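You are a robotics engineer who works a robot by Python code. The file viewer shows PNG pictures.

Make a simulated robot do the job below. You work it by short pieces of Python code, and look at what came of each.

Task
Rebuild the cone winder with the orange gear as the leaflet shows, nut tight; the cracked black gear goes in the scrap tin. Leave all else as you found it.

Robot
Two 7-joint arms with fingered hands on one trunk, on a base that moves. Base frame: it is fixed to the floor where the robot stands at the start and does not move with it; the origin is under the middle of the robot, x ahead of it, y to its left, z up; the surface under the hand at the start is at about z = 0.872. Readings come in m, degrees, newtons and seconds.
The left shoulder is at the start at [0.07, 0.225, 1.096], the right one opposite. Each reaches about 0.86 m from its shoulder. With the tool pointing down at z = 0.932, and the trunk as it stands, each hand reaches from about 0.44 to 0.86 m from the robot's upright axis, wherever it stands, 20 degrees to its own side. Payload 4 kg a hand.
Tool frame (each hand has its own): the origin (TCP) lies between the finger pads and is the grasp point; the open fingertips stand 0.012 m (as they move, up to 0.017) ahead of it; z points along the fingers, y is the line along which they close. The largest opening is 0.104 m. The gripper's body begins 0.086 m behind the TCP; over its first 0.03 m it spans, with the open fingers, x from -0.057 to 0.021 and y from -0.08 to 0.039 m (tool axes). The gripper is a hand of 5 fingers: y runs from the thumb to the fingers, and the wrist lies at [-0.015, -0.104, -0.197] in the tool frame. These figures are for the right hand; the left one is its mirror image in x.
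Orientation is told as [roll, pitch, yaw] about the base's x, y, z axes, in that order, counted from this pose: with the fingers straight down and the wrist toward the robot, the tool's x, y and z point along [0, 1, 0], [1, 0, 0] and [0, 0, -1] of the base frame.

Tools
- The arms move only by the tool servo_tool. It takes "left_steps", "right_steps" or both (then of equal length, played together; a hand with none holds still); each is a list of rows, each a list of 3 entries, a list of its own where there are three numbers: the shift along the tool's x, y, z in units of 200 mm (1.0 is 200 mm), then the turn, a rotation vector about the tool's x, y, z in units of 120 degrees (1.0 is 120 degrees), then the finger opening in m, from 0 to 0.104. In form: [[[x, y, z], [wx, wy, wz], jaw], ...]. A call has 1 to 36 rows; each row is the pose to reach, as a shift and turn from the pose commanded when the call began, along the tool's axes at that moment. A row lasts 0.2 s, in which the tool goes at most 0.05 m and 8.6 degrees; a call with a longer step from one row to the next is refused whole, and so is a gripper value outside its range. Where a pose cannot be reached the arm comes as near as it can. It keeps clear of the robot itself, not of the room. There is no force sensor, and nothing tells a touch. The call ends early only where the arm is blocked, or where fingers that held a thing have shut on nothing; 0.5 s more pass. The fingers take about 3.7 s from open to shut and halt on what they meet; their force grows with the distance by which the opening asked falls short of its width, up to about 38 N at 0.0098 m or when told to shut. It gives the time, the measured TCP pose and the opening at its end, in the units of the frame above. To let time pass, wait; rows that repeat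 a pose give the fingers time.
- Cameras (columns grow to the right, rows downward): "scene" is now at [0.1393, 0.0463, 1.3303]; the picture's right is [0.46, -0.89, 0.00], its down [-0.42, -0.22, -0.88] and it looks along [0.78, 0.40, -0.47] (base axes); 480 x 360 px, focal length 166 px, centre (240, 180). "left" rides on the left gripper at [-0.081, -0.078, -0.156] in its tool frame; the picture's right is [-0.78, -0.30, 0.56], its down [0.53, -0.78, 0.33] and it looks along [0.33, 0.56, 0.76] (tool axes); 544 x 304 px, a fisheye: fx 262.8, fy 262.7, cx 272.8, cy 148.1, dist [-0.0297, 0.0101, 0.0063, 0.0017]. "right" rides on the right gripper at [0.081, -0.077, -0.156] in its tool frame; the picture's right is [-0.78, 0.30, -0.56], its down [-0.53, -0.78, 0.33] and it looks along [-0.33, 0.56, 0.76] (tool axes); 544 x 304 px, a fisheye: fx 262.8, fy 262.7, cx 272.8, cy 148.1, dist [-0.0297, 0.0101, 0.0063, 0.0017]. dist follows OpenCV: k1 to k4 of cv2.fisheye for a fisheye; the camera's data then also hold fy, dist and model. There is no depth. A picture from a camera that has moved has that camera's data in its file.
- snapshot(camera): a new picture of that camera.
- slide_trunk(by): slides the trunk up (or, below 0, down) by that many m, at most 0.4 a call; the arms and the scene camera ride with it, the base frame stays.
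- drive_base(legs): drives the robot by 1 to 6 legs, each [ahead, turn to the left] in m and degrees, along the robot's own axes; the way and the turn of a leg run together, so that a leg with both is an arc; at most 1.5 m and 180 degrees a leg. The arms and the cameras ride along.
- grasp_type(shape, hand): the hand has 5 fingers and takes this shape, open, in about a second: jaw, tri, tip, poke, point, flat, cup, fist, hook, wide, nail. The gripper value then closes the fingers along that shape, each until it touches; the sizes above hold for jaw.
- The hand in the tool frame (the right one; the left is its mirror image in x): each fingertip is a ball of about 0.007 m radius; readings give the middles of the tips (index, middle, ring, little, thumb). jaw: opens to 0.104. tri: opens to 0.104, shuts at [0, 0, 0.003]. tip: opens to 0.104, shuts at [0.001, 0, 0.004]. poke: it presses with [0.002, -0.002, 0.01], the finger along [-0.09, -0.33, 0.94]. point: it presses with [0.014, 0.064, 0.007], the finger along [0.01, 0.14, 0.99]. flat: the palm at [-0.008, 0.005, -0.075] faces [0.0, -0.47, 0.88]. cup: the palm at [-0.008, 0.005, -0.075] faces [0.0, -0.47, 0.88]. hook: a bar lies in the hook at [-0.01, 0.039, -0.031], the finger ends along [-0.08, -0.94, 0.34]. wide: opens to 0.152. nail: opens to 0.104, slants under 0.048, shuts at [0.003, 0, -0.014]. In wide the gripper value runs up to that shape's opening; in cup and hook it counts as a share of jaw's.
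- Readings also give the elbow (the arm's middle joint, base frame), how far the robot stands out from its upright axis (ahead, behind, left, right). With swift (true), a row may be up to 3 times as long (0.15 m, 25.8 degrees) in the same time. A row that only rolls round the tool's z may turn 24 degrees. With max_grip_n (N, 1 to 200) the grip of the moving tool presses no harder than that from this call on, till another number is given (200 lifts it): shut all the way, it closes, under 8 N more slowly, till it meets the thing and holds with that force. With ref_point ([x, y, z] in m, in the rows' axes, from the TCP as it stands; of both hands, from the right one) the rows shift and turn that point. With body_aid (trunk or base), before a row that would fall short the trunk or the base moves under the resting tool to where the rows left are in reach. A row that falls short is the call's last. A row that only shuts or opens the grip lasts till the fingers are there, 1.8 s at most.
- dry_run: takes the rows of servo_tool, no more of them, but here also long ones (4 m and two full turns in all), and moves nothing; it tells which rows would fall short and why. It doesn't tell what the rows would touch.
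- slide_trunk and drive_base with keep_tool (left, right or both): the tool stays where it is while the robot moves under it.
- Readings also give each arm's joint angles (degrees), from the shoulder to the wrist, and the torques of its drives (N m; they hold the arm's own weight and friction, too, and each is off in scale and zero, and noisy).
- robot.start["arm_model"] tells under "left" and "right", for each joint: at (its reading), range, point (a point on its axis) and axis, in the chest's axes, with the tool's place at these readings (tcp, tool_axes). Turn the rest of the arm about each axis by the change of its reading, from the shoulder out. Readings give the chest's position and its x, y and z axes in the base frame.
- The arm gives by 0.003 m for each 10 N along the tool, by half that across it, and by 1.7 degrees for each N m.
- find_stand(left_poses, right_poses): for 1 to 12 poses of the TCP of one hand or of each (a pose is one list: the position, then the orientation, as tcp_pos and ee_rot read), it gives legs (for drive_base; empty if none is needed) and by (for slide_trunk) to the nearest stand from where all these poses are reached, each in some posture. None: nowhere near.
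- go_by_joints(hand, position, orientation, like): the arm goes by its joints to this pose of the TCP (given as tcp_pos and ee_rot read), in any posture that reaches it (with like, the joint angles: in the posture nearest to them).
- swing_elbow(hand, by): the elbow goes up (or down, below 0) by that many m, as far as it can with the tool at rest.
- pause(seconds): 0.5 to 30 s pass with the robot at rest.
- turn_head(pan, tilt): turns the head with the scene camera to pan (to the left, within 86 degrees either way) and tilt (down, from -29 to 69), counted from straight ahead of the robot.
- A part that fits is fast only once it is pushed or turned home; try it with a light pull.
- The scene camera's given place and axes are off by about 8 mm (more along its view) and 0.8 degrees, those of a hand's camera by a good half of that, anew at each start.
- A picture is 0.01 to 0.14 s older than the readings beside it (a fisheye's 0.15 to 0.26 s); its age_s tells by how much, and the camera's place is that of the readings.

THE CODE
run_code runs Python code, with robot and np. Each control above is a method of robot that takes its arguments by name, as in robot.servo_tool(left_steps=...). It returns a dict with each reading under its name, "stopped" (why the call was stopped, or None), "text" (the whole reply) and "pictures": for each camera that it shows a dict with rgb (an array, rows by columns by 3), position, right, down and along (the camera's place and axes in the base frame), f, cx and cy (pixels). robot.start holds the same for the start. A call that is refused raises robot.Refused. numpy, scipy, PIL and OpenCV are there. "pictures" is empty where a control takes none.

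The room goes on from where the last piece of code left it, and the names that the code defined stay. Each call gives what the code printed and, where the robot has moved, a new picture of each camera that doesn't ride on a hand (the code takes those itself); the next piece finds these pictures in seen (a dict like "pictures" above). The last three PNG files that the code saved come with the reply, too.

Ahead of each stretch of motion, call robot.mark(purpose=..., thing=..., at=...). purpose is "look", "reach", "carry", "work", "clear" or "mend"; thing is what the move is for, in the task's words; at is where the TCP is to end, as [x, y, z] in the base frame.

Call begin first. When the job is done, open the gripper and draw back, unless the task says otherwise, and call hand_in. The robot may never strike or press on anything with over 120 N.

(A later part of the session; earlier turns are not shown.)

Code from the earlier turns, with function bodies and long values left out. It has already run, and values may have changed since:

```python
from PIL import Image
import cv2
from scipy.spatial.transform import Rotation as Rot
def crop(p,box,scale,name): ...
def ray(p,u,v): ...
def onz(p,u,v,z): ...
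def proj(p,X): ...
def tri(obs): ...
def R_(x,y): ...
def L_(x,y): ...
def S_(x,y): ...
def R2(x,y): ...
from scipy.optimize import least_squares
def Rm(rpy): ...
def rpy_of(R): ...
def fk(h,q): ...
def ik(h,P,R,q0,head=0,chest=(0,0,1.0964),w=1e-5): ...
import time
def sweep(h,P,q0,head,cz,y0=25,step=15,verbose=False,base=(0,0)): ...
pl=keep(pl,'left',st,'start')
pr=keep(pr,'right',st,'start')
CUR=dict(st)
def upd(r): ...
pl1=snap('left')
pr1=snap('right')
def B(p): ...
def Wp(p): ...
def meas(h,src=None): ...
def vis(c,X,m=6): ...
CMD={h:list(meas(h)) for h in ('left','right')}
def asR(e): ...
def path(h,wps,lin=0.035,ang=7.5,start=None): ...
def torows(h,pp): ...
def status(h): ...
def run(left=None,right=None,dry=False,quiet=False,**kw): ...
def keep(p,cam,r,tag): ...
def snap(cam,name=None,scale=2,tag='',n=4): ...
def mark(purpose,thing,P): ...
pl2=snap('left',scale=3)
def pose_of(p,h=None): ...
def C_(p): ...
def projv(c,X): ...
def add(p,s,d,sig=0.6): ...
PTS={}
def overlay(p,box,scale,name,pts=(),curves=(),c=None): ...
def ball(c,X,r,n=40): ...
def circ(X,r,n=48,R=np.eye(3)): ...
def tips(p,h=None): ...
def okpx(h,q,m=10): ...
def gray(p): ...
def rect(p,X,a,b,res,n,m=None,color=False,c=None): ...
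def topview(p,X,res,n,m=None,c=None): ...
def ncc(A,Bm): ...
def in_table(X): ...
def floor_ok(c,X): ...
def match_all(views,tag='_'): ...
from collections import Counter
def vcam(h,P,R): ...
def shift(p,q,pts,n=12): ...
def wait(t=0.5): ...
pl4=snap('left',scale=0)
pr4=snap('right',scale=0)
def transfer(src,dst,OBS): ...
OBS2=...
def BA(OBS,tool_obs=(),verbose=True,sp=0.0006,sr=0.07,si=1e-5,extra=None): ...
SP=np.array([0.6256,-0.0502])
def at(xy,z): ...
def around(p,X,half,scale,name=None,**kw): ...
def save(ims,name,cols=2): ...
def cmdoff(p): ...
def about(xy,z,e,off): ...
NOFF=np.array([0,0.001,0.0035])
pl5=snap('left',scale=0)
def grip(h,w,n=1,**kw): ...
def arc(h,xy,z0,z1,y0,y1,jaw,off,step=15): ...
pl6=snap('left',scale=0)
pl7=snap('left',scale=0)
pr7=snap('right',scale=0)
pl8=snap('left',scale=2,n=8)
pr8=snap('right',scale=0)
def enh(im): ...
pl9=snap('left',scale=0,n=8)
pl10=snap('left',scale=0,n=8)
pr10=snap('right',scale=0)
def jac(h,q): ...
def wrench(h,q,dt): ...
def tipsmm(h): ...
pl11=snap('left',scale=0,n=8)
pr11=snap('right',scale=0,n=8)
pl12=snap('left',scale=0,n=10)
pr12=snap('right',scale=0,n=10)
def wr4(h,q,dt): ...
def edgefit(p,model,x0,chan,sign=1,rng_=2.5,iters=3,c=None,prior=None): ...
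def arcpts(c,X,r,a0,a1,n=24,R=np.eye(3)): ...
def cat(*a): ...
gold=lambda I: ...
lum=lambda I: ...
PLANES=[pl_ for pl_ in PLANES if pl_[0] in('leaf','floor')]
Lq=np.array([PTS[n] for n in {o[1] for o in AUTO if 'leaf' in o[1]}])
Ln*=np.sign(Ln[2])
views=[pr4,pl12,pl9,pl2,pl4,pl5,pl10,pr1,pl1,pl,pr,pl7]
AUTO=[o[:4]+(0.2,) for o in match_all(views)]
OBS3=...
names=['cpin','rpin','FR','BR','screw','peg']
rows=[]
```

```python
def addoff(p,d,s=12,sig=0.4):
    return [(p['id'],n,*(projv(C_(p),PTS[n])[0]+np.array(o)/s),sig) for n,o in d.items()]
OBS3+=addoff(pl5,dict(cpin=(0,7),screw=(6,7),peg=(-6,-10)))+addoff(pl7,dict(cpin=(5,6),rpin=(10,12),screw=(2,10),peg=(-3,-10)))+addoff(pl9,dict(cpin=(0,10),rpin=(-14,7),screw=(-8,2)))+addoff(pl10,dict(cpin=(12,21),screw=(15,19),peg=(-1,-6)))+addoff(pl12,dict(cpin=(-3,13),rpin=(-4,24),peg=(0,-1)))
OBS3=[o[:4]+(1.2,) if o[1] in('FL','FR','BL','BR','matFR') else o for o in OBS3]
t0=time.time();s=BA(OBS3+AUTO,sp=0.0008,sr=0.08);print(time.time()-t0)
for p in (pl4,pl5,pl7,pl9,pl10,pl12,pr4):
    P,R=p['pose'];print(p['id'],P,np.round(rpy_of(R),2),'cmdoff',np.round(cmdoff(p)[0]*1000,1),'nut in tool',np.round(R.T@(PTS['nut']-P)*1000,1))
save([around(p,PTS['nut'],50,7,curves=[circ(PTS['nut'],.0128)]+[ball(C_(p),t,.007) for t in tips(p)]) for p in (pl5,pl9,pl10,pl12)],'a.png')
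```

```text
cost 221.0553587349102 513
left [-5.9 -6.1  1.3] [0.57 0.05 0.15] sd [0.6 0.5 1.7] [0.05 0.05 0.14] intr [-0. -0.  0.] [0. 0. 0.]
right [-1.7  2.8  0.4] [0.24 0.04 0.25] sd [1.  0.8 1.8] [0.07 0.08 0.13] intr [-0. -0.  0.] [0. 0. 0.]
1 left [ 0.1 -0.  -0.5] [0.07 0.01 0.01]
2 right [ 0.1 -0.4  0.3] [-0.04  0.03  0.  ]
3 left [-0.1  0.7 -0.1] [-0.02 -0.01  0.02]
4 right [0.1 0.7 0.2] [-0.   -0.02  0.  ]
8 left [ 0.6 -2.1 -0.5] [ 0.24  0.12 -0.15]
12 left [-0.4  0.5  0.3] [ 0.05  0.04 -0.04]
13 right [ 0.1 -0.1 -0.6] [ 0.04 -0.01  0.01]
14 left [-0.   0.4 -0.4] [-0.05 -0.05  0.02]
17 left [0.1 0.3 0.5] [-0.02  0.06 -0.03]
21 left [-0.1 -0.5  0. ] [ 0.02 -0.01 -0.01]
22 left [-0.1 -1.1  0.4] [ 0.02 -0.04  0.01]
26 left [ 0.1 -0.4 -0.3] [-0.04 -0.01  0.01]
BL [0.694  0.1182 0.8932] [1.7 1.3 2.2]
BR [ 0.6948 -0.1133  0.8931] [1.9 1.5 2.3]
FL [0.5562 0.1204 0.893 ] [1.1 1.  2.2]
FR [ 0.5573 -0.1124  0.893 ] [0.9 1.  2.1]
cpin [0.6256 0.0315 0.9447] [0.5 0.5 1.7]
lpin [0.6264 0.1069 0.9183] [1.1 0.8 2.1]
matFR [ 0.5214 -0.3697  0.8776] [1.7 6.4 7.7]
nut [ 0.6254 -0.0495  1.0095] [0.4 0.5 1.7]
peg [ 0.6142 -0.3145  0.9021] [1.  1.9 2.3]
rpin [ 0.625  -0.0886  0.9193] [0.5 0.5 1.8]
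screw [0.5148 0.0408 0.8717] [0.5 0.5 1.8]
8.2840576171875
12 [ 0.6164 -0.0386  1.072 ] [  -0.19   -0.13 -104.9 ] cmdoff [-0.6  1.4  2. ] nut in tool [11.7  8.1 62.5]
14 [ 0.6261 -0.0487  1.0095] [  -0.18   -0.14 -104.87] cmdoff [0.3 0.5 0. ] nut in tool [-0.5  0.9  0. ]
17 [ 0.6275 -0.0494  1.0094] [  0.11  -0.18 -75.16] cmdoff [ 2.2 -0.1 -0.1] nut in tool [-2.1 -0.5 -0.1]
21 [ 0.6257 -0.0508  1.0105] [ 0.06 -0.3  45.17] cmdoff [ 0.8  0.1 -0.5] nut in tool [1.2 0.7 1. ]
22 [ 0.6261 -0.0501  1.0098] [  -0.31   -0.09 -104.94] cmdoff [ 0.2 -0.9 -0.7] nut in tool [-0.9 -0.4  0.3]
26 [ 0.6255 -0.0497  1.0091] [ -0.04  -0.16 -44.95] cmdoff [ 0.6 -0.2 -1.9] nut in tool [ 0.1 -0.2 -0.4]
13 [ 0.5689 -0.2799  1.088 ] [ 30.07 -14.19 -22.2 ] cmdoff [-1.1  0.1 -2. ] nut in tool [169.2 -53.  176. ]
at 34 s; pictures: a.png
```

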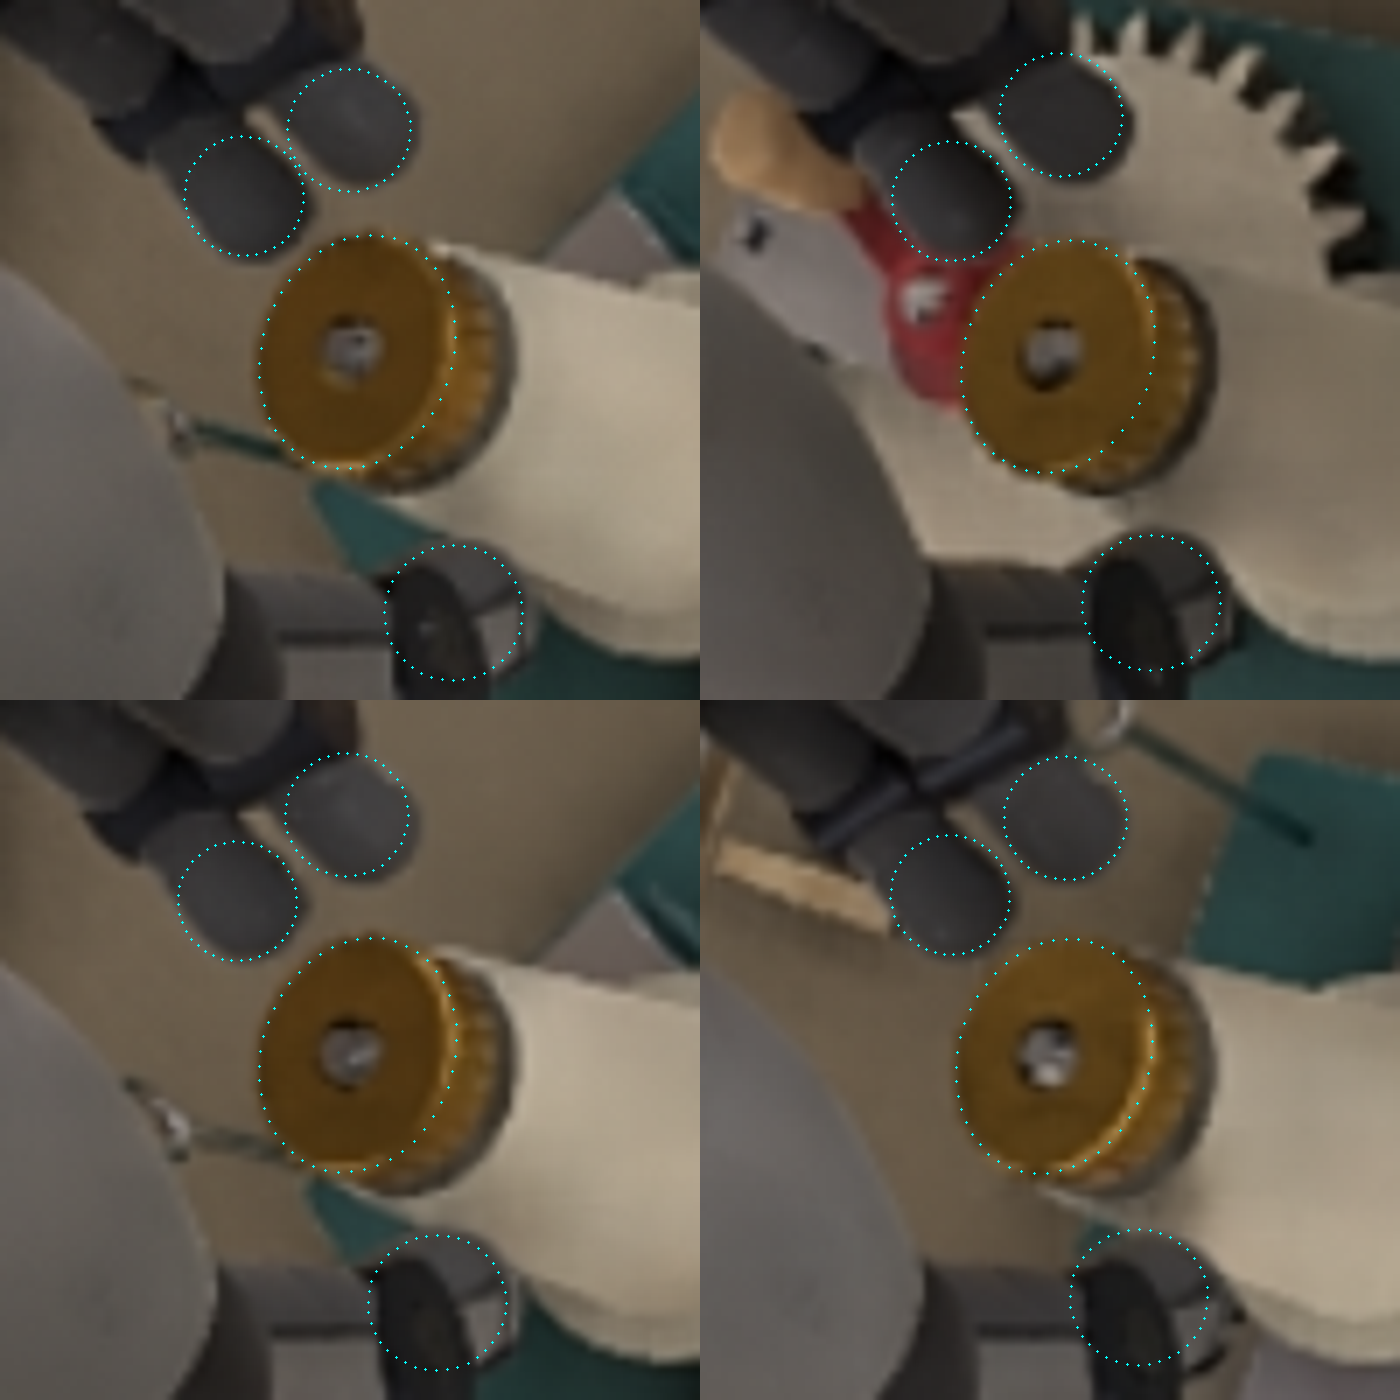

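```python
SP=PTS['nut'][:2].copy();SH=PTS['cpin'][:2].copy()
def Rt(yaw,rx=0,ry=0): return asR(yaw)@Rot.from_rotvec(np.radians([rx,ry,0])).as_matrix()
def arc(h,xy,z0,z1,y0,y1,jaw,off,step=15,rx=0,ry=0):
    n=max(1,int(np.ceil(abs(y1-y0)/step-1e-6)));out=[]
    for i in range(1,n+1):
        R=Rt(y0+(y1-y0)*i/n,rx,ry);out.append((about(xy,z0+(z1-z0)*i/n,R,off),R,jaw))
    return out
def nut_tool(p,zt=None):
    """nut top centre in the tool frame, for assumed world height"""
    P,R=p.get('pose') or pose_of(p)
    x,e=edgefit(p,lambda x,c:arcpts(c,at(x[:2],zt or 1.0095),.0128,95,265),[*SP],gold,rng_=3.5,iters=4)
    return np.round(R.T@(at(x,zt or 1.0095)-P)*1000,1),np.round((x-SP)*1000,1),round(e,2)
mark('work','nut',about(SP,1.0098,45,NOFF))
r=run(left=arc('left',SP,1.0098,1.0098,-45,-45,0.04,NOFF,rx=-2))
r=grip('left',0.0,max_grip_n=20);wait();status('left');print(tipsmm('left'))
pl13=snap('left',scale=0,n=6);pr13=snap('right',scale=0,n=6)
r=run(left=arc('left',SP,1.0098,1.0098,-45,-22,0.0,NOFF,step=6,rx=-2));wait();status('left');print(tipsmm('left'))
pl14=snap('left',scale=0,n=6);pr14=snap('right',scale=0,n=6)
save([overlay(p,(10,160,100,250),7,None) for p in (pr13,pr14)]+[overlay(p,(225,145,315,235),7,None) for p in (pl13,pl14)],'a.png')
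```

```text
left pos [ 0.6242 -0.0496  1.0118] rpy [ -0.2  -2.  -44.9] meas-cmd mm [-0.4 -1.  -1.5] deg [-0.14  0.14  0.09] w 0.0412 q [86.1, 17.6, -84.1, 79.1, 73.0, -56.7, 20.1] tau [20.38, 0.09, 7.99, 0.67, -0.21, 0.88, 0.01]
left pos [ 0.6256 -0.0486  1.0115] rpy [ -0.2  -2.  -44.9] meas-cmd mm [ 1.   0.  -1.8] deg [-0.14  0.14  0.09] w 0.0176 q [86.1, 17.6, -84.1, 79.1, 73.0, -56.7, 20.0] tau [21.11, 0.12, 7.75, 0.06, -0.22, 0.69, -0.08]
left pos [ 0.6256 -0.0484  1.0115] rpy [ -0.2  -1.9 -44.9] meas-cmd mm [ 1.1  0.2 -1.8] deg [-0.07  0.21  0.09] w 0.0169 q [86.1, 17.6, -84.1, 79.1, 73.0, -56.7, 20.0] tau [21.4, 0.11, 7.81, 0.51, -0.25, 0.75, 0.02]
[[-8.5, 16.2, 3.3], [9.2, 15.3, 3.8], [-0.6, -17.0, 3.4]]
left pos [ 0.6267 -0.0466  1.0108] rpy [ -0.2  -2.  -21.9] meas-cmd mm [ 2.4  2.4 -2.5] deg [-0.19  0.07  0.09] w 0.0152 q [87.4, 15.1, -86.5, 83.4, 57.2, -66.4, 52.4] tau [19.91, -0.83, 7.63, 0.71, -0.11, 0.55, 0.08]
left pos [ 0.6264 -0.0463  1.0107] rpy [ -0.1  -2.  -21.9] meas-cmd mm [ 2.1  2.8 -2.6] deg [-0.09  0.04  0.1 ] w 0.0157 q [87.4, 15.1, -86.5, 83.4, 57.2, -66.5, 52.4] tau [20.31, -1.5, 7.68, 1.29, -0.04, 0.98, 0.13]
[[-10.3, 16.1, 4.8], [9.6, 12.9, 2.9], [1.6, -16.6, 2.3]]
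at 39 s; pictures: scene, a.png
```

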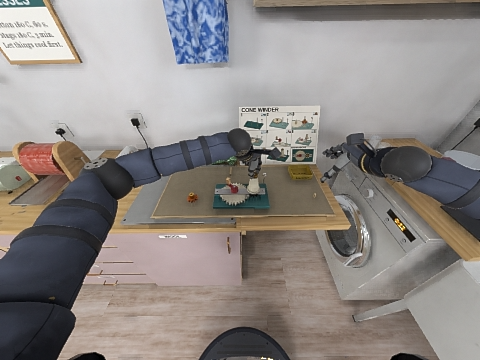

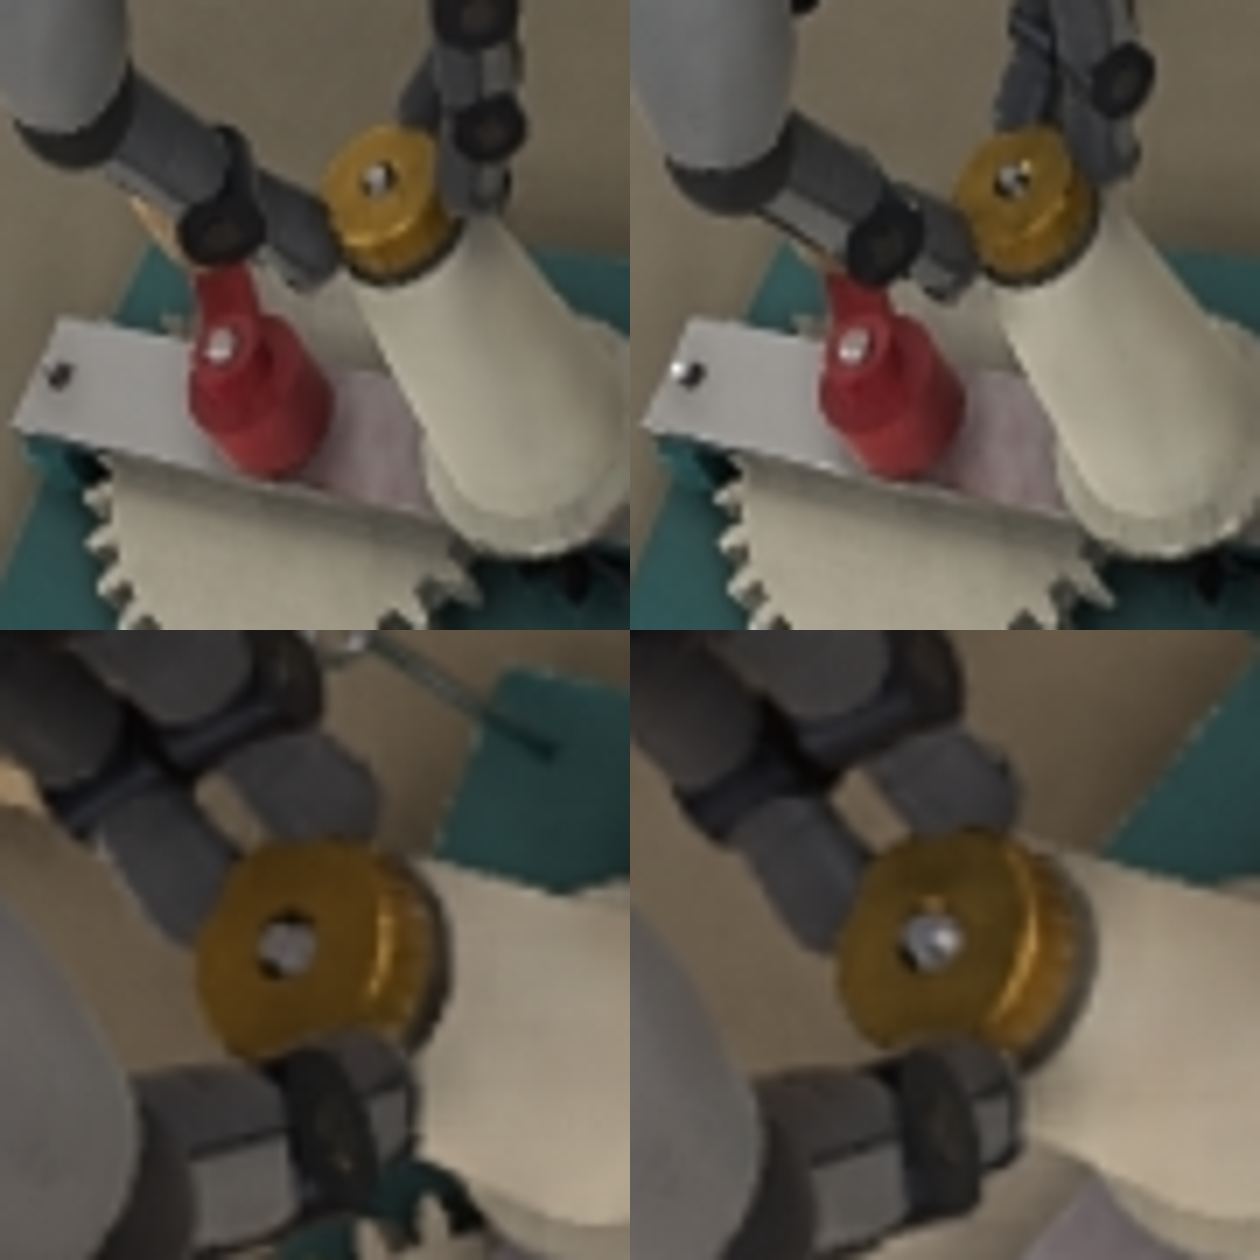

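```python
def lk(p,q,xy,n=7,chan=lum):
    A=cv2.GaussianBlur(chan(p['rgb'].astype(np.float32)),(0,0),.7);Bm=cv2.GaussianBlur(chan(q['rgb'].astype(np.float32)),(0,0),.7)
    i,j=np.meshgrid(np.arange(-n,n+1),np.arange(-n,n+1))
    from scipy.ndimage import map_coordinates as mc
    a=mc(A,[xy[1]+j,xy[0]+i],order=1).ravel();a=(a-a.mean())/a.std()
    def f(d):
        b=mc(Bm,[xy[1]+j+d[1],xy[0]+i+d[0]],order=1).ravel();return (b-b.mean())/b.std()-a
    s=least_squares(f,[0.01,0.01],diff_step=None,x_scale=1,jac=lambda d:np.array([(f(d+e)-f(d-e))/0.4 for e in np.eye(2)*0.2]).T)
    return np.round(s.x,2).tolist()
teal=lambda I:(I[...,1]+I[...,2]-2*I[...,0])/(I.sum(2)+30)*300
for q in (pr7,pr12,pr13,pr14):
    print(q['id'],'base',[lk(pr4,q,xy,chan=teal) for xy in ((127,280),(141,200),(8,254))],'ring',lk(pr4,q,(119,180)),'rail',lk(pr4,q,(126,163)),'leaf',lk(pr4,q,(200,115),12))
    for p in (pr4,q):
        x,e=edgefit(p,lambda x,c:arcpts(c,at(SP,x[0]),.0128,160,215),[1.0095],gold,rng_=2.5,iters=4,c=C_(pr4));print('   far edge z',x*1000,e)
for p in (pl4,pl5,pl7,pl9,pl10,pl12):
    x,e=edgefit(p,lambda x,c:arcpts(c,at(SP,x[0]),.0128,140,220),[1.0095],gold,rng_=2.5,iters=4);print(p['id'],x*1000,e)
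def unroll(p,cx):
    P,R=p.get('pose') or pose_of(p);c=C_(p);d=c['position'][:2]-cx
    a,z=np.meshgrid(np.arctan2(d[1],d[0])+np.radians(np.arange(-70,70,0.2)),np.arange(1.013,0.996,-0.0001))
    q=projv(c,np.c_[cx[0]+.0128*np.cos(a.ravel()),cx[1]+.0128*np.sin(a.ravel()),z.ravel()]).astype(np.float32)
    return enh(cv2.remap(p['rgb'],q[:,0].reshape(a.shape),q[:,1].reshape(a.shape),cv2.INTER_CUBIC))
save([unroll(p,SP+nut_tool(p)[1]/1000) for p in (pl5,pl6,pl7,pl8,pl9,pl10,pl11,pl12,pl13,pl14)],'a.png')
```

```text
18 base [[0.09, 0.19], [-0.01, 0.21], [-0.16, 0.25]] ring [0.31, 0.05] rail [0.02, -0.12] leaf [0.02, -0.01]
   far edge z [1009.9316] 0.3872175235157843
   far edge z [1009.8137] 0.5092301389636149
27 base [[0.17, 0.04], [0.1, 0.27], [-0.03, 0.43]] ring [1.19, 0.66] rail [0.12, -0.31] leaf [0.02, 0.06]
   far edge z [1009.9316] 0.3872175235157843
   far edge z [1008.9031] 0.24564971865233443
29 base [[0.18, 0.11], [0.05, 0.36], [-0.01, 0.5]] ring [-0.18, 0.64] rail [0.17, -0.23] leaf [0.04, 0.1]
   far edge z [1009.9316] 0.3872175235157843
   far edge z [1008.8568] 0.18720081011127138
31 base [[0.59, 0.25], [0.74, 0.5], [0.1, 0.51]] ring [0.79, 0.72] rail [0.75, -0.77] leaf [0.57, 0.19]
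   far edge z [1009.9316] 0.3872175235157843
   far edge z [1008.1563] 0.3482681364263122
12 [1010.1024] 0.3239111507159634
14 [1009.6497] 0.18048820539271032
17 [1010.4208] 0.558199980594572
21 [1012.4266] 0.7782252212863423
22 [1009.7116] 0.14447530478335527
26 [1009.3185] 0.27018648381364996
at 39 s; pictures: a.png
```

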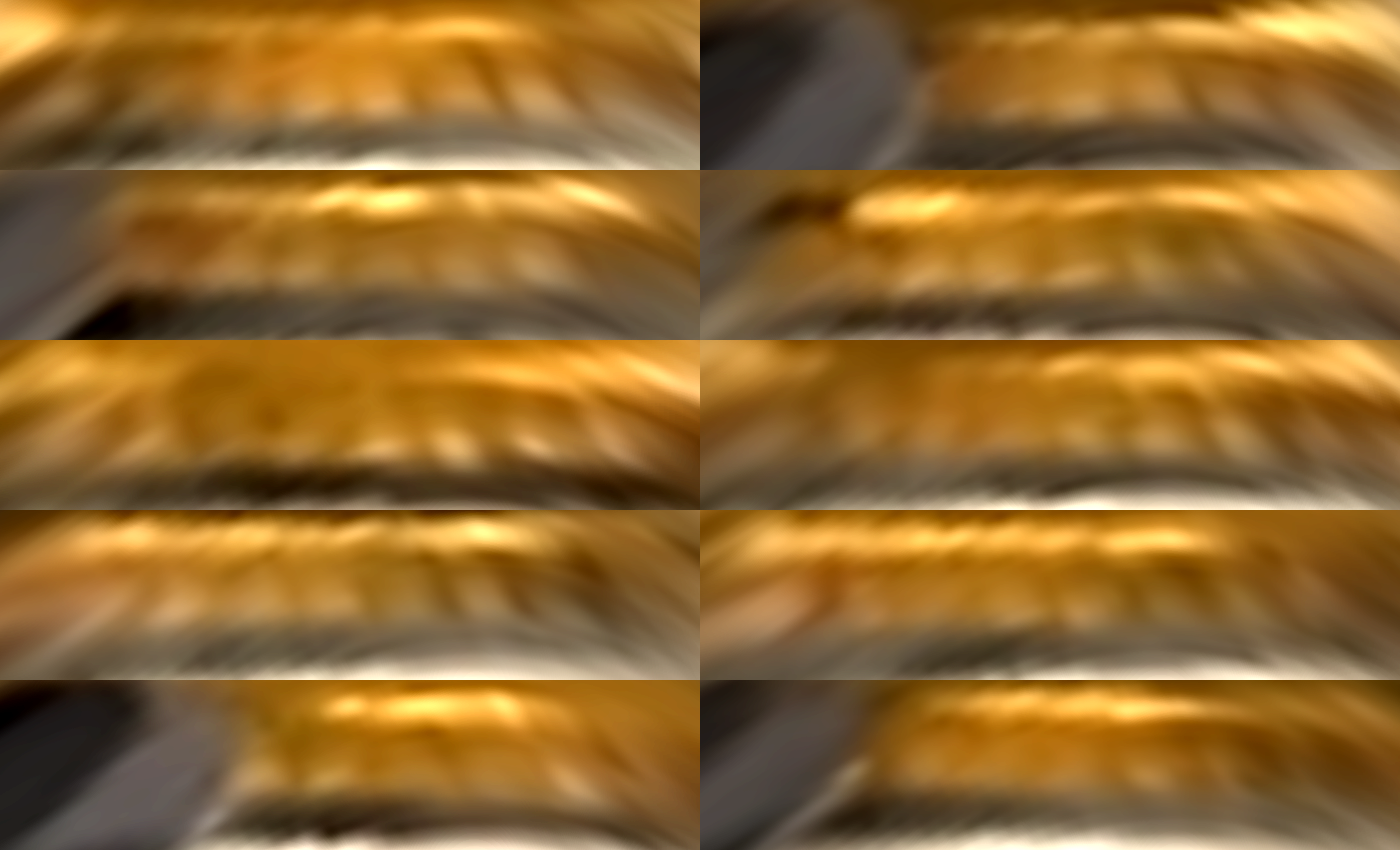

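```python
def taus(h,n=2):
    T=[CUR[h+'_joint torques']]
    for i in range(n): wait();T.append(CUR[h+'_joint torques'])
    return np.array(T)
T1=np.vstack([[19.91,-0.83,7.63,0.71,-0.11,0.55,0.08],taus('left',2)]);print(T1,tipsmm('left'));status('left')
pl15=snap('left',scale=0,n=8)
r=grip('left',0.04)
T2=taus('left',2);print(T2,tipsmm('left'));status('left')
pl16=snap('left',scale=0,n=8);pr16=snap('right',scale=0,n=6)
q=CUR['left_joint angles'];print(np.round(jac('left',q).T,3))
print(wr4('left',q,T1.mean(0)-T2.mean(0)),wrench('left',q,T1.mean(0)-T2.mean(0)))
save([unroll(p,SP+nut_tool(p)[1]/1000) for p in (pl12,pl13,pl14,pl15,pl16)],'a.png',1)
```

```text
[[19.91 -0.83  7.63  0.71 -0.11  0.55  0.08]
 [20.31 -1.5   7.68  1.29 -0.04  0.98  0.13]
 [19.95 -1.57  7.84  1.45  0.08  1.03  0.18]
 [20.03 -1.84  7.9   1.45  0.    1.06  0.26]] [[-10.3, 16.1, 4.8], [9.6, 12.9, 2.9], [1.6, -16.6, 2.3]]
left pos [ 0.6264 -0.0463  1.0108] rpy [ -0.1  -2.1 -22. ] meas-cmd mm [ 2.1  2.8 -2.5] deg [-0.13 -0.06 -0.  ] w 0.0152 q [87.4, 15.2, -86.5, 83.4, 57.2, -66.4, 52.2] tau [20.03, -1.84, 7.9, 1.45, 0.0, 1.06, 0.26]
left pos [ 0.6246 -0.0497  1.0106] rpy [ -0.2  -2.  -21.9] meas-cmd mm [ 0.3 -0.7 -2.7] deg [-0.19  0.07  0.09] w 0.0418 q [87.4, 15.0, -86.5, 83.4, 57.2, -66.6, 52.6] tau [20.6, 0.28, 7.72, 0.48, -0.5, 0.55, -0.02]
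[[20.6   0.28  7.72  0.48 -0.5   0.55 -0.02]
 [20.71  0.52  7.61  0.33 -0.49  0.54  0.02]
 [20.57  0.21  7.72  0.32 -0.46  0.53  0.01]] [[-8.9, 26.6, 3.8], [9.0, 28.7, 3.8], [0.2, -29.7, 2.8]]
left pos [ 0.6248 -0.0494  1.0106] rpy [  0.   -2.1 -21.8] meas-cmd mm [ 0.4 -0.3 -2.7] deg [-0.04 -0.09  0.2 ] w 0.042 q [87.4, 15.0, -86.5, 83.4, 57.2, -66.6, 52.6] tau [20.57, 0.21, 7.72, 0.32, -0.46, 0.53, 0.01]
[[ 0.194 -0.     0.555  0.    -1.    -0.   ]
 [ 0.269  0.563 -0.012  0.045 -0.     0.999]
 [ 0.062 -0.163  0.403 -0.965 -0.259  0.044]
 [-0.324 -0.236  0.023 -0.029 -0.059 -0.998]
 [-0.182 -0.076 -0.071 -0.37   0.928 -0.044]
 [ 0.038 -0.203  0.077 -0.796 -0.341 -0.499]
 [-0.002 -0.037  0.01  -0.586  0.231  0.777]]
[-1.24 -2.55 -0.67  0.09] (array([-0.88, -2.94, -0.6 ,  0.09,  0.08,  0.11]), array([1.82, 1.85, 0.95, 0.39, 0.4 , 0.17]))
at 42 s; pictures: scene, a.png
```

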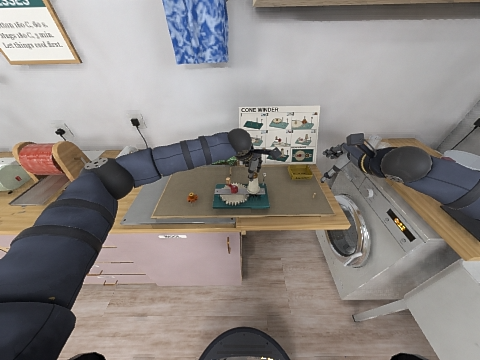

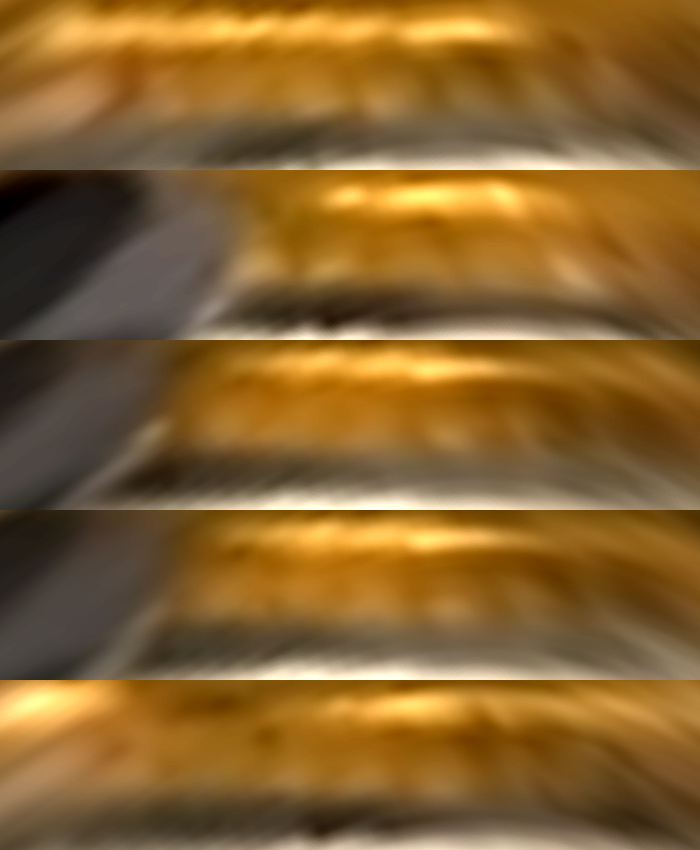

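```python
print(cmdoff(pl16),nut_tool(pl16))
CMD['left'][0]=CMD['left'][0]+np.array([0.0003,-0.0002,-0.0022])
r=run(left=arc('left',SP,1.008,1.0085,-22,-105,0.04,NOFF,step=8.3,rx=-2));wait()
pl17=snap('left',scale=0,n=8);print(cmdoff(pl17),nut_tool(pl17))
r=grip('left',0.0,max_grip_n=20);print(tipsmm('left'))
NOFF2=NOFF+[0.003,0,0]
pp=arc('left',SP,1.0085,1.0085,-105,-99,0.0,NOFF+[0.001,0,0],step=8,rx=-2)+arc('left',SP,1.0085,1.0085,-99,-92,0.0,NOFF+[0.002,0,0],step=8,rx=-2)+arc('left',SP,1.0085,1.009,-92,-38,0.0,NOFF2,step=8,rx=-2)
r=run(left=pp);wait();status('left');print(tipsmm('left'))
pl18=snap('left',scale=0,n=8);pr18=snap('right',scale=0,n=8)
save([overlay(p,(10,160,100,250),7,None) for p in (pr16,pr18)]+[overlay(p,(225,145,315,235),7,None) for p in (pl17,pl18)],'a.png')
save([unroll(p,SP+nut_tool(p)[1]/1000) for p in (pl5,pl10,pl17,pl18)],'b.png',1)
```

```text
(array([ 0.0002, -0.0004, -0.0027]), array([ 0.0031, -0.1279,  0.2098])) (array([-1.3, -0.3,  1.1]), array([-1.5, -1. ]), 0.21)
left pos [ 0.6271 -0.0487  1.013 ] rpy [  -0.2   -2.1 -105.1] meas-cmd mm [ 1.4 -0.3  1. ] deg [-0.04  0.22 -0.11] w 0.042 q [83.6, 0.2, -68.8, 34.7, 106.1, -84.4, -72.2] tau [23.33, 0.03, 4.11, 2.7, 0.68, 0.39, 0.03]
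(array([ 0.0011, -0.0005,  0.001 ]), array([0.0685, 0.2455, 0.0138])) (array([-1.3,  0.6,  3.5]), array([-0. ,  0.3]), 0.22)
left pos [ 0.6278 -0.0497  1.0135] rpy [  -0.3   -2.  -105. ] meas-cmd mm [ 2.2 -1.3  1.5] deg [ 0.08  0.29 -0.01] w 0.0167 q [83.5, 0.2, -68.9, 34.8, 106.0, -84.3, -72.0] tau [23.21, 1.2, 4.49, 2.03, 0.44, 0.26, -0.03]
[[-8.6, 16.5, 3.8], [8.7, 14.5, 4.8], [-0.5, -16.8, 3.8]]
left pos [ 0.6285 -0.0455  1.0121] rpy [  0.1  -2.1 -37.3] meas-cmd mm [ 5.8  5.7 -0.4] deg [ 0.02 -0.14  0.7 ] w 0.0153 q [88.0, 17.5, -87.1, 81.1, 68.1, -57.5, 31.9] tau [19.58, -5.08, 9.09, 4.13, 1.12, 2.04, 0.32]
left pos [ 0.6283 -0.0456  1.0122] rpy [  0.1  -2.1 -37.3] meas-cmd mm [ 5.7  5.5 -0.3] deg [ 0.02 -0.14  0.7 ] w 0.0151 q [88.1, 17.5, -87.1, 81.2, 68.0, -57.6, 32.1] tau [20.31, -5.64, 8.63, 4.14, 1.08, 1.85, 0.33]
[[-7.2, 16.5, 5.0], [8.9, 11.0, 2.8], [-3.6, -17.5, 2.3]]
at 50 s; pictures: scene, a.png, b.png
```

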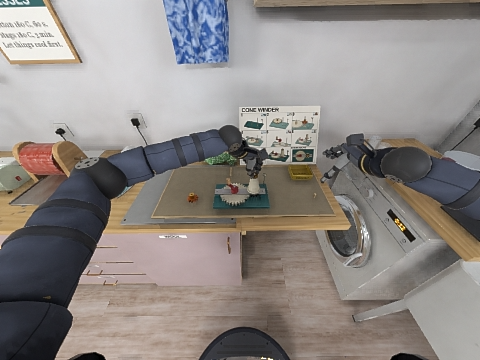

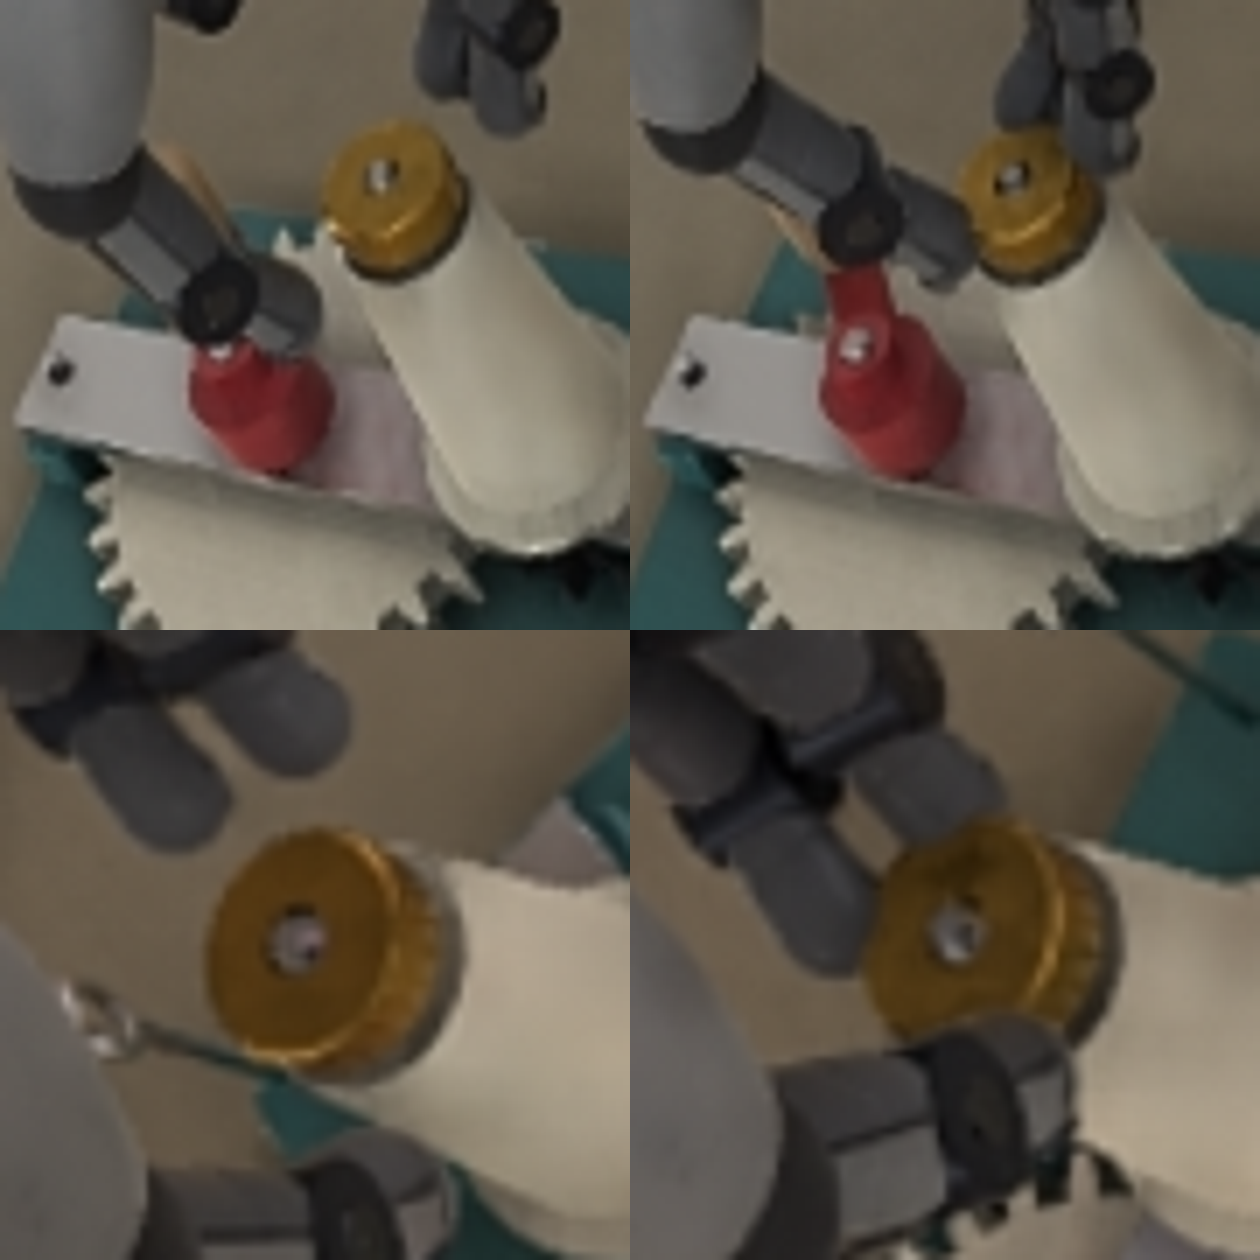

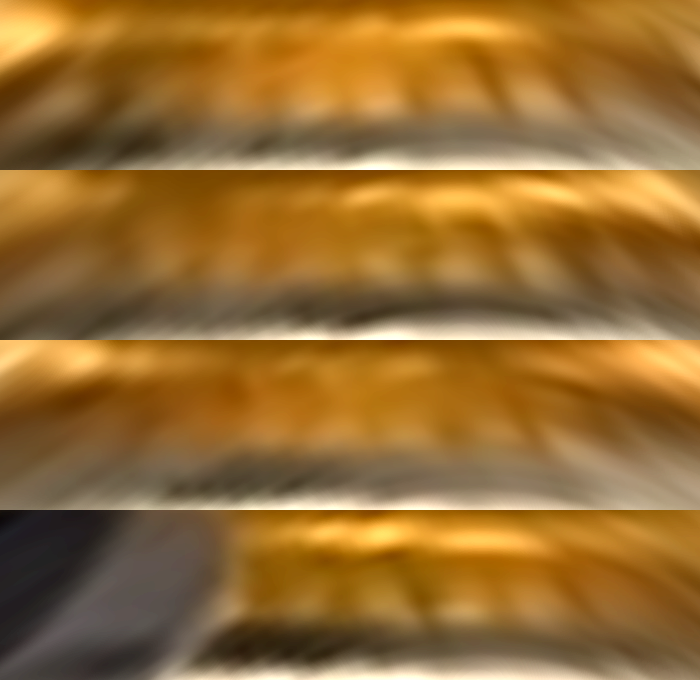

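```python
q=CUR['left_joint angles'];d=[-0.7,-5.3,1.1,3.6,1.34,1.2,0.335]
print(np.round(jac('left',q).T,3));print(wr4('left',q,d),wrench('left',q,d),nut_tool(pl18))
for qq in (pr16,pr18):
    print(qq['id'],'base',[lk(pr4,qq,xy,chan=teal) for xy in ((127,280),(141,200),(8,254))],'rail',lk(pr4,qq,(126,163)),'leaf',lk(pr4,qq,(200,115),12),'crank',lk(pr13,qq,(45,216),8,chan=gold),'nut',lk(pr13,qq,(66,187),7))
    x,e=edgefit(qq,lambda x,c:arcpts(c,at(SP,x[0]),.0128,160,215),[1.0095],gold,rng_=2.5,iters=4,c=C_(pr4));print('   far edge z',x*1000,e)
a=np.cross(Ln,[0,0,1.]);a/=np.linalg.norm(a);a*=-np.sign(a[1]);b=np.cross(Ln,a);b*=-np.sign(b[2])
def onleaf(p,u,v):
    c=C_(p);d=ray(c,u,v);return c['position']+d*((Lq.mean(0)-c['position'])@Ln)/(d@Ln)
X7=onleaf(pr4,142,113);X1=onleaf(pr4,147,32)
Image.fromarray(np.hstack([rect(pl9,X7,a,b,0.0002,340,270,True),rect(pl12,X1,a,b,0.0002,340,270,True)])).save('a.png')
```

```text
[[ 0.192 -0.     0.557  0.    -1.    -0.   ]
 [ 0.267  0.563 -0.009  0.033 -0.     0.999]
 [ 0.066 -0.166  0.422 -0.953 -0.301  0.031]
 [-0.338 -0.239  0.018 -0.018 -0.048 -0.999]
 [-0.176 -0.089 -0.038 -0.444  0.895 -0.035]
 [ 0.056 -0.189  0.101 -0.837 -0.429 -0.34 ]
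 [-0.012 -0.035  0.009 -0.507  0.377  0.775]]
[-4.39 -7.49  0.43  0.01] (array([-6.28, -6.68,  0.19, -0.15, -0.46,  0.15]), array([1.96, 1.77, 0.94, 0.38, 0.42, 0.16])) (array([-5.3, -0.5,  2.8]), array([-1.2,  0.5]), 0.66)
34 base [[0.13, 0.2], [0.35, 0.21], [0.05, 0.03]] rail [0.18, -0.03] leaf [0.21, -0.1] crank [-0.86, 0.49] nut [0.56, -0.27]
   far edge z [1009.1593] 0.23189538585922478
37 base [[0.94, 0.41], [1.04, 0.31], [0.19, 0.39]] rail [0.91, -0.31] leaf [0.97, -0.05] crank [0.39, -0.04] nut [1.16, 0.25]
   far edge z [1008.2434] 0.3856067318598507
at 50 s; pictures: a.png
```

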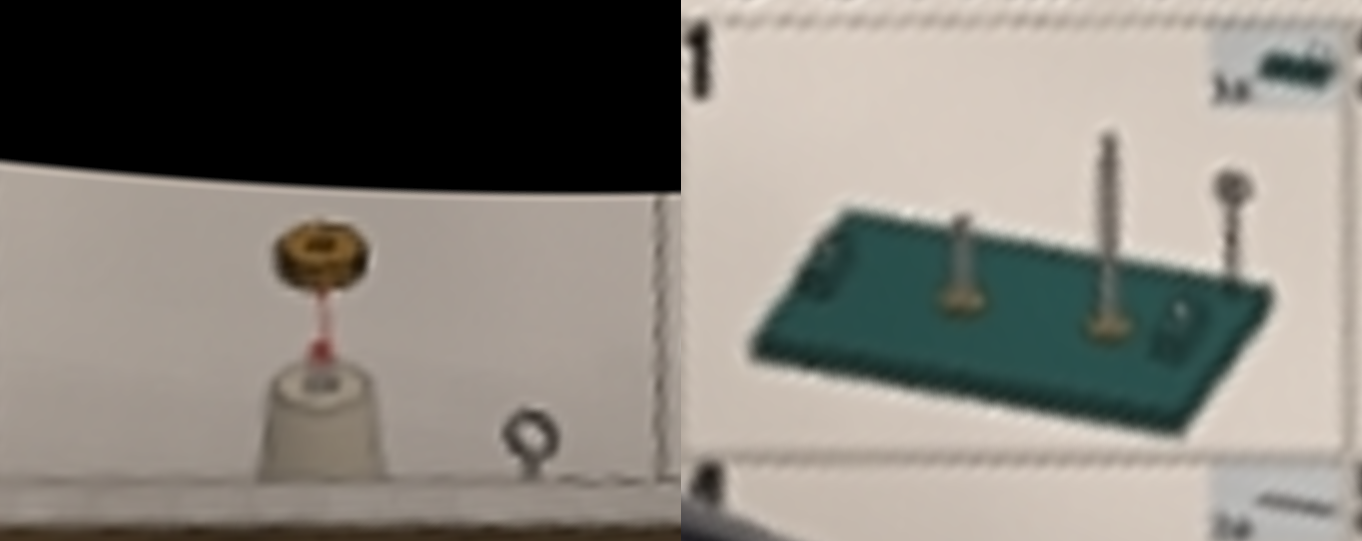

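```python
r=run(left=arc('left',SP,1.009,1.009,-38,-38,0.034,NOFF,rx=-2)*2)
r=grip('left',0.0,max_grip_n=8);print(tipsmm('left'),CUR['clock'])
pl19=snap('left',scale=0,n=4)
r=run(left=arc('left',SP,1.009,1.0105,-38,45,0.0,NOFF,step=8.3,rx=-2));wait();status('left');print(tipsmm('left'))
pl20=snap('left',scale=0,n=8);pr20=snap('right',scale=0,n=8);print(nut_tool(pl20))
save([overlay(p,(10,160,100,250),7,None) for p in (pr18,pr20)]+[overlay(p,(225,145,315,235),7,None) for p in (pl19,pl20)],'a.png')
```

```text
left pos [ 0.6261 -0.0492  1.0137] rpy [  0.   -2.3 -37.7] meas-cmd mm [ 1.6 -0.4  1.2] deg [-0.18 -0.24  0.3 ] w 0.0274 q [88.0, 17.4, -87.0, 81.2, 68.2, -57.4, 31.9] tau [20.17, -0.32, 8.08, 0.55, -0.19, 0.64, -0.06]
left pos [ 0.6258 -0.0493  1.0134] rpy [ -0.   -2.1 -37.9] meas-cmd mm [ 1.3 -0.5  0.9] deg [-0.06 -0.08  0.1 ] w 0.0199 q [87.9, 17.3, -86.9, 81.1, 68.4, -57.6, 31.6] tau [20.74, 0.56, 7.73, 0.32, -0.22, 0.67, -0.03]
[[-8.8, 17.3, 4.0], [8.9, 16.4, 3.3], [0.0, -19.0, 2.9]] 52.0
left pos [ 0.6254 -0.0504  1.0146] rpy [ 0.2 -1.7 45.1] meas-cmd mm [ 0.8 -0.2  0.6] deg [-0.07  0.35  0.11] w 0.0203 q [90.2, -7.7, -89.8, 58.5, 53.5, -103.7, 107.1] tau [23.53, 0.33, 6.5, -0.59, -1.37, -0.12, 0.15]
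left pos [ 0.6255 -0.0505  1.0146] rpy [ 0.1 -1.7 45.1] meas-cmd mm [ 0.9 -0.2  0.6] deg [-0.14  0.28  0.1 ] w 0.0203 q [90.2, -7.7, -89.8, 58.5, 53.4, -103.7, 107.0] tau [23.86, 0.95, 6.2, -0.27, -1.47, 0.07, 0.11]
[[-8.9, 16.8, 4.0], [8.9, 16.4, 3.3], [1.2, -19.0, 2.7]]
(array([ 1.2, -0.2,  5.3]), array([-0.6, -0. ]), 0.92)
at 55 s; pictures: scene, a.png
```

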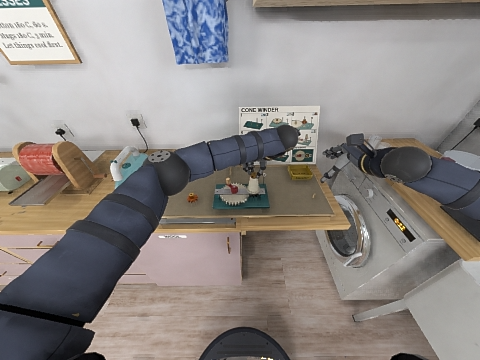

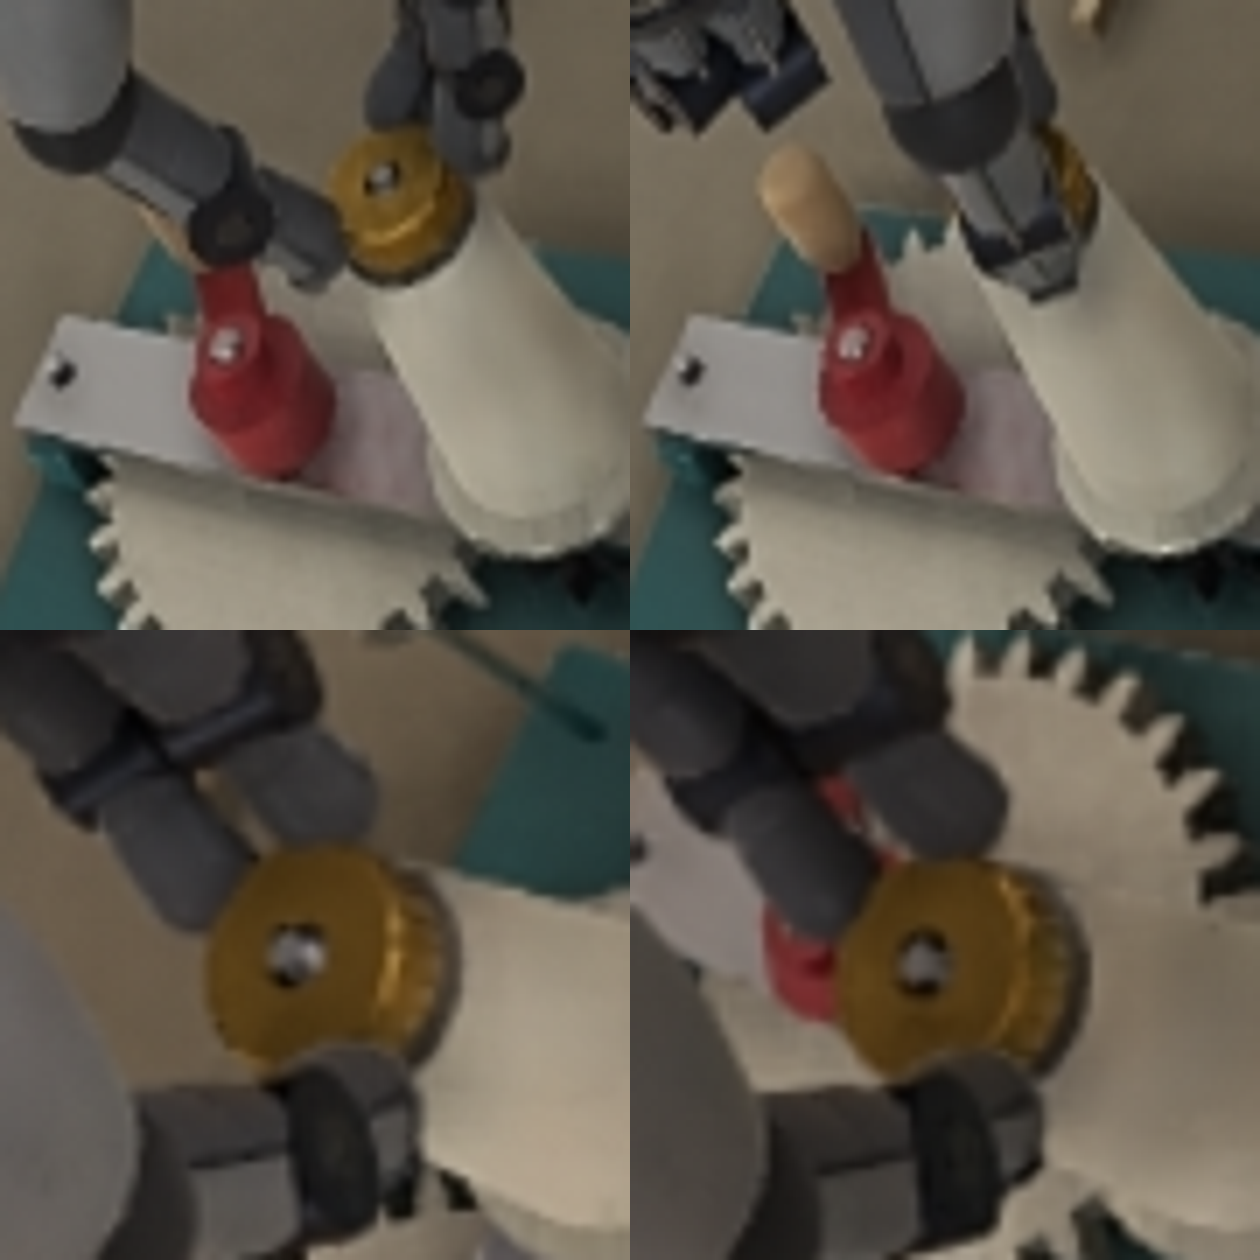

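```python
CMD['left'][0]=CMD['left'][0]+np.array([0.0007,-0.0003,0.0007])
FREE45=np.array([20.6,-0.3,5.6,0.8,-0.7,-0.12,0.0])
def stroke(z0,z1,y0=-105,y1=45,N=8,opn=0.036):
    y=rpy_of(CMD['left'][1])[2];zc=(CMD['left'][0]+CMD['left'][1]@NOFF)[2]
    pp=[(CMD['left'][0],CMD['left'][1],opn)]
    if abs(CMD['left'][1][2,2]+1)>1e-6:
        pp+=arc('left',SP,zc,zc,y,y+np.sign(y0-y)*7,opn,NOFF);y+=np.sign(y0-y)*7
    pp+=arc('left',SP,zc,z0,y,y0,opn,NOFF,step=20);pp+=[pp[-1],(pp[-1][0],pp[-1][1],0.0)]
    run(left=pp,max_grip_n=N,quiet=True);print('grip',CUR['left_width'],tipsmm('left'),CUR['left_joint torques'])
    a=snap('left',scale=0,n=4)
    run(left=arc('left',SP,z0,z1,y0,y1,0.0,NOFF,step=15));print(tipsmm('left'),CUR['clock'])
    return a,snap('left',scale=0,n=4)
a1,b1=stroke(1.0088,1.0102)
save([enh(overlay(p,(243,165,293,215),12,None)) for p in (pl5,pl17,a1,b1)],'a.png')
```

```text
grip 0.0222 [[-9.0, 17.3, 3.2], [8.9, 16.4, 3.7], [-0.2, -17.3, 1.7]] [22.91, 0.31, 4.63, 1.54, 0.56, 0.31, -0.03]
left pos [ 0.6232 -0.0509  1.0144] rpy [ 0.   0.2 45.2] meas-cmd mm [-1.5 -0.8  0.7] deg [-0.14  0.14  0.2 ] w 0.0198 q [91.4, -7.0, -91.2, 58.7, 57.1, -102.1, 107.6] tau [22.25, 1.06, 4.96, -0.84, -1.07, -0.47, -0.03]
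[[-7.3, 16.8, 3.0], [8.0, 16.0, 4.4], [-0.2, -17.8, 2.8]] 62.5
at 63 s; pictures: scene, a.png
```

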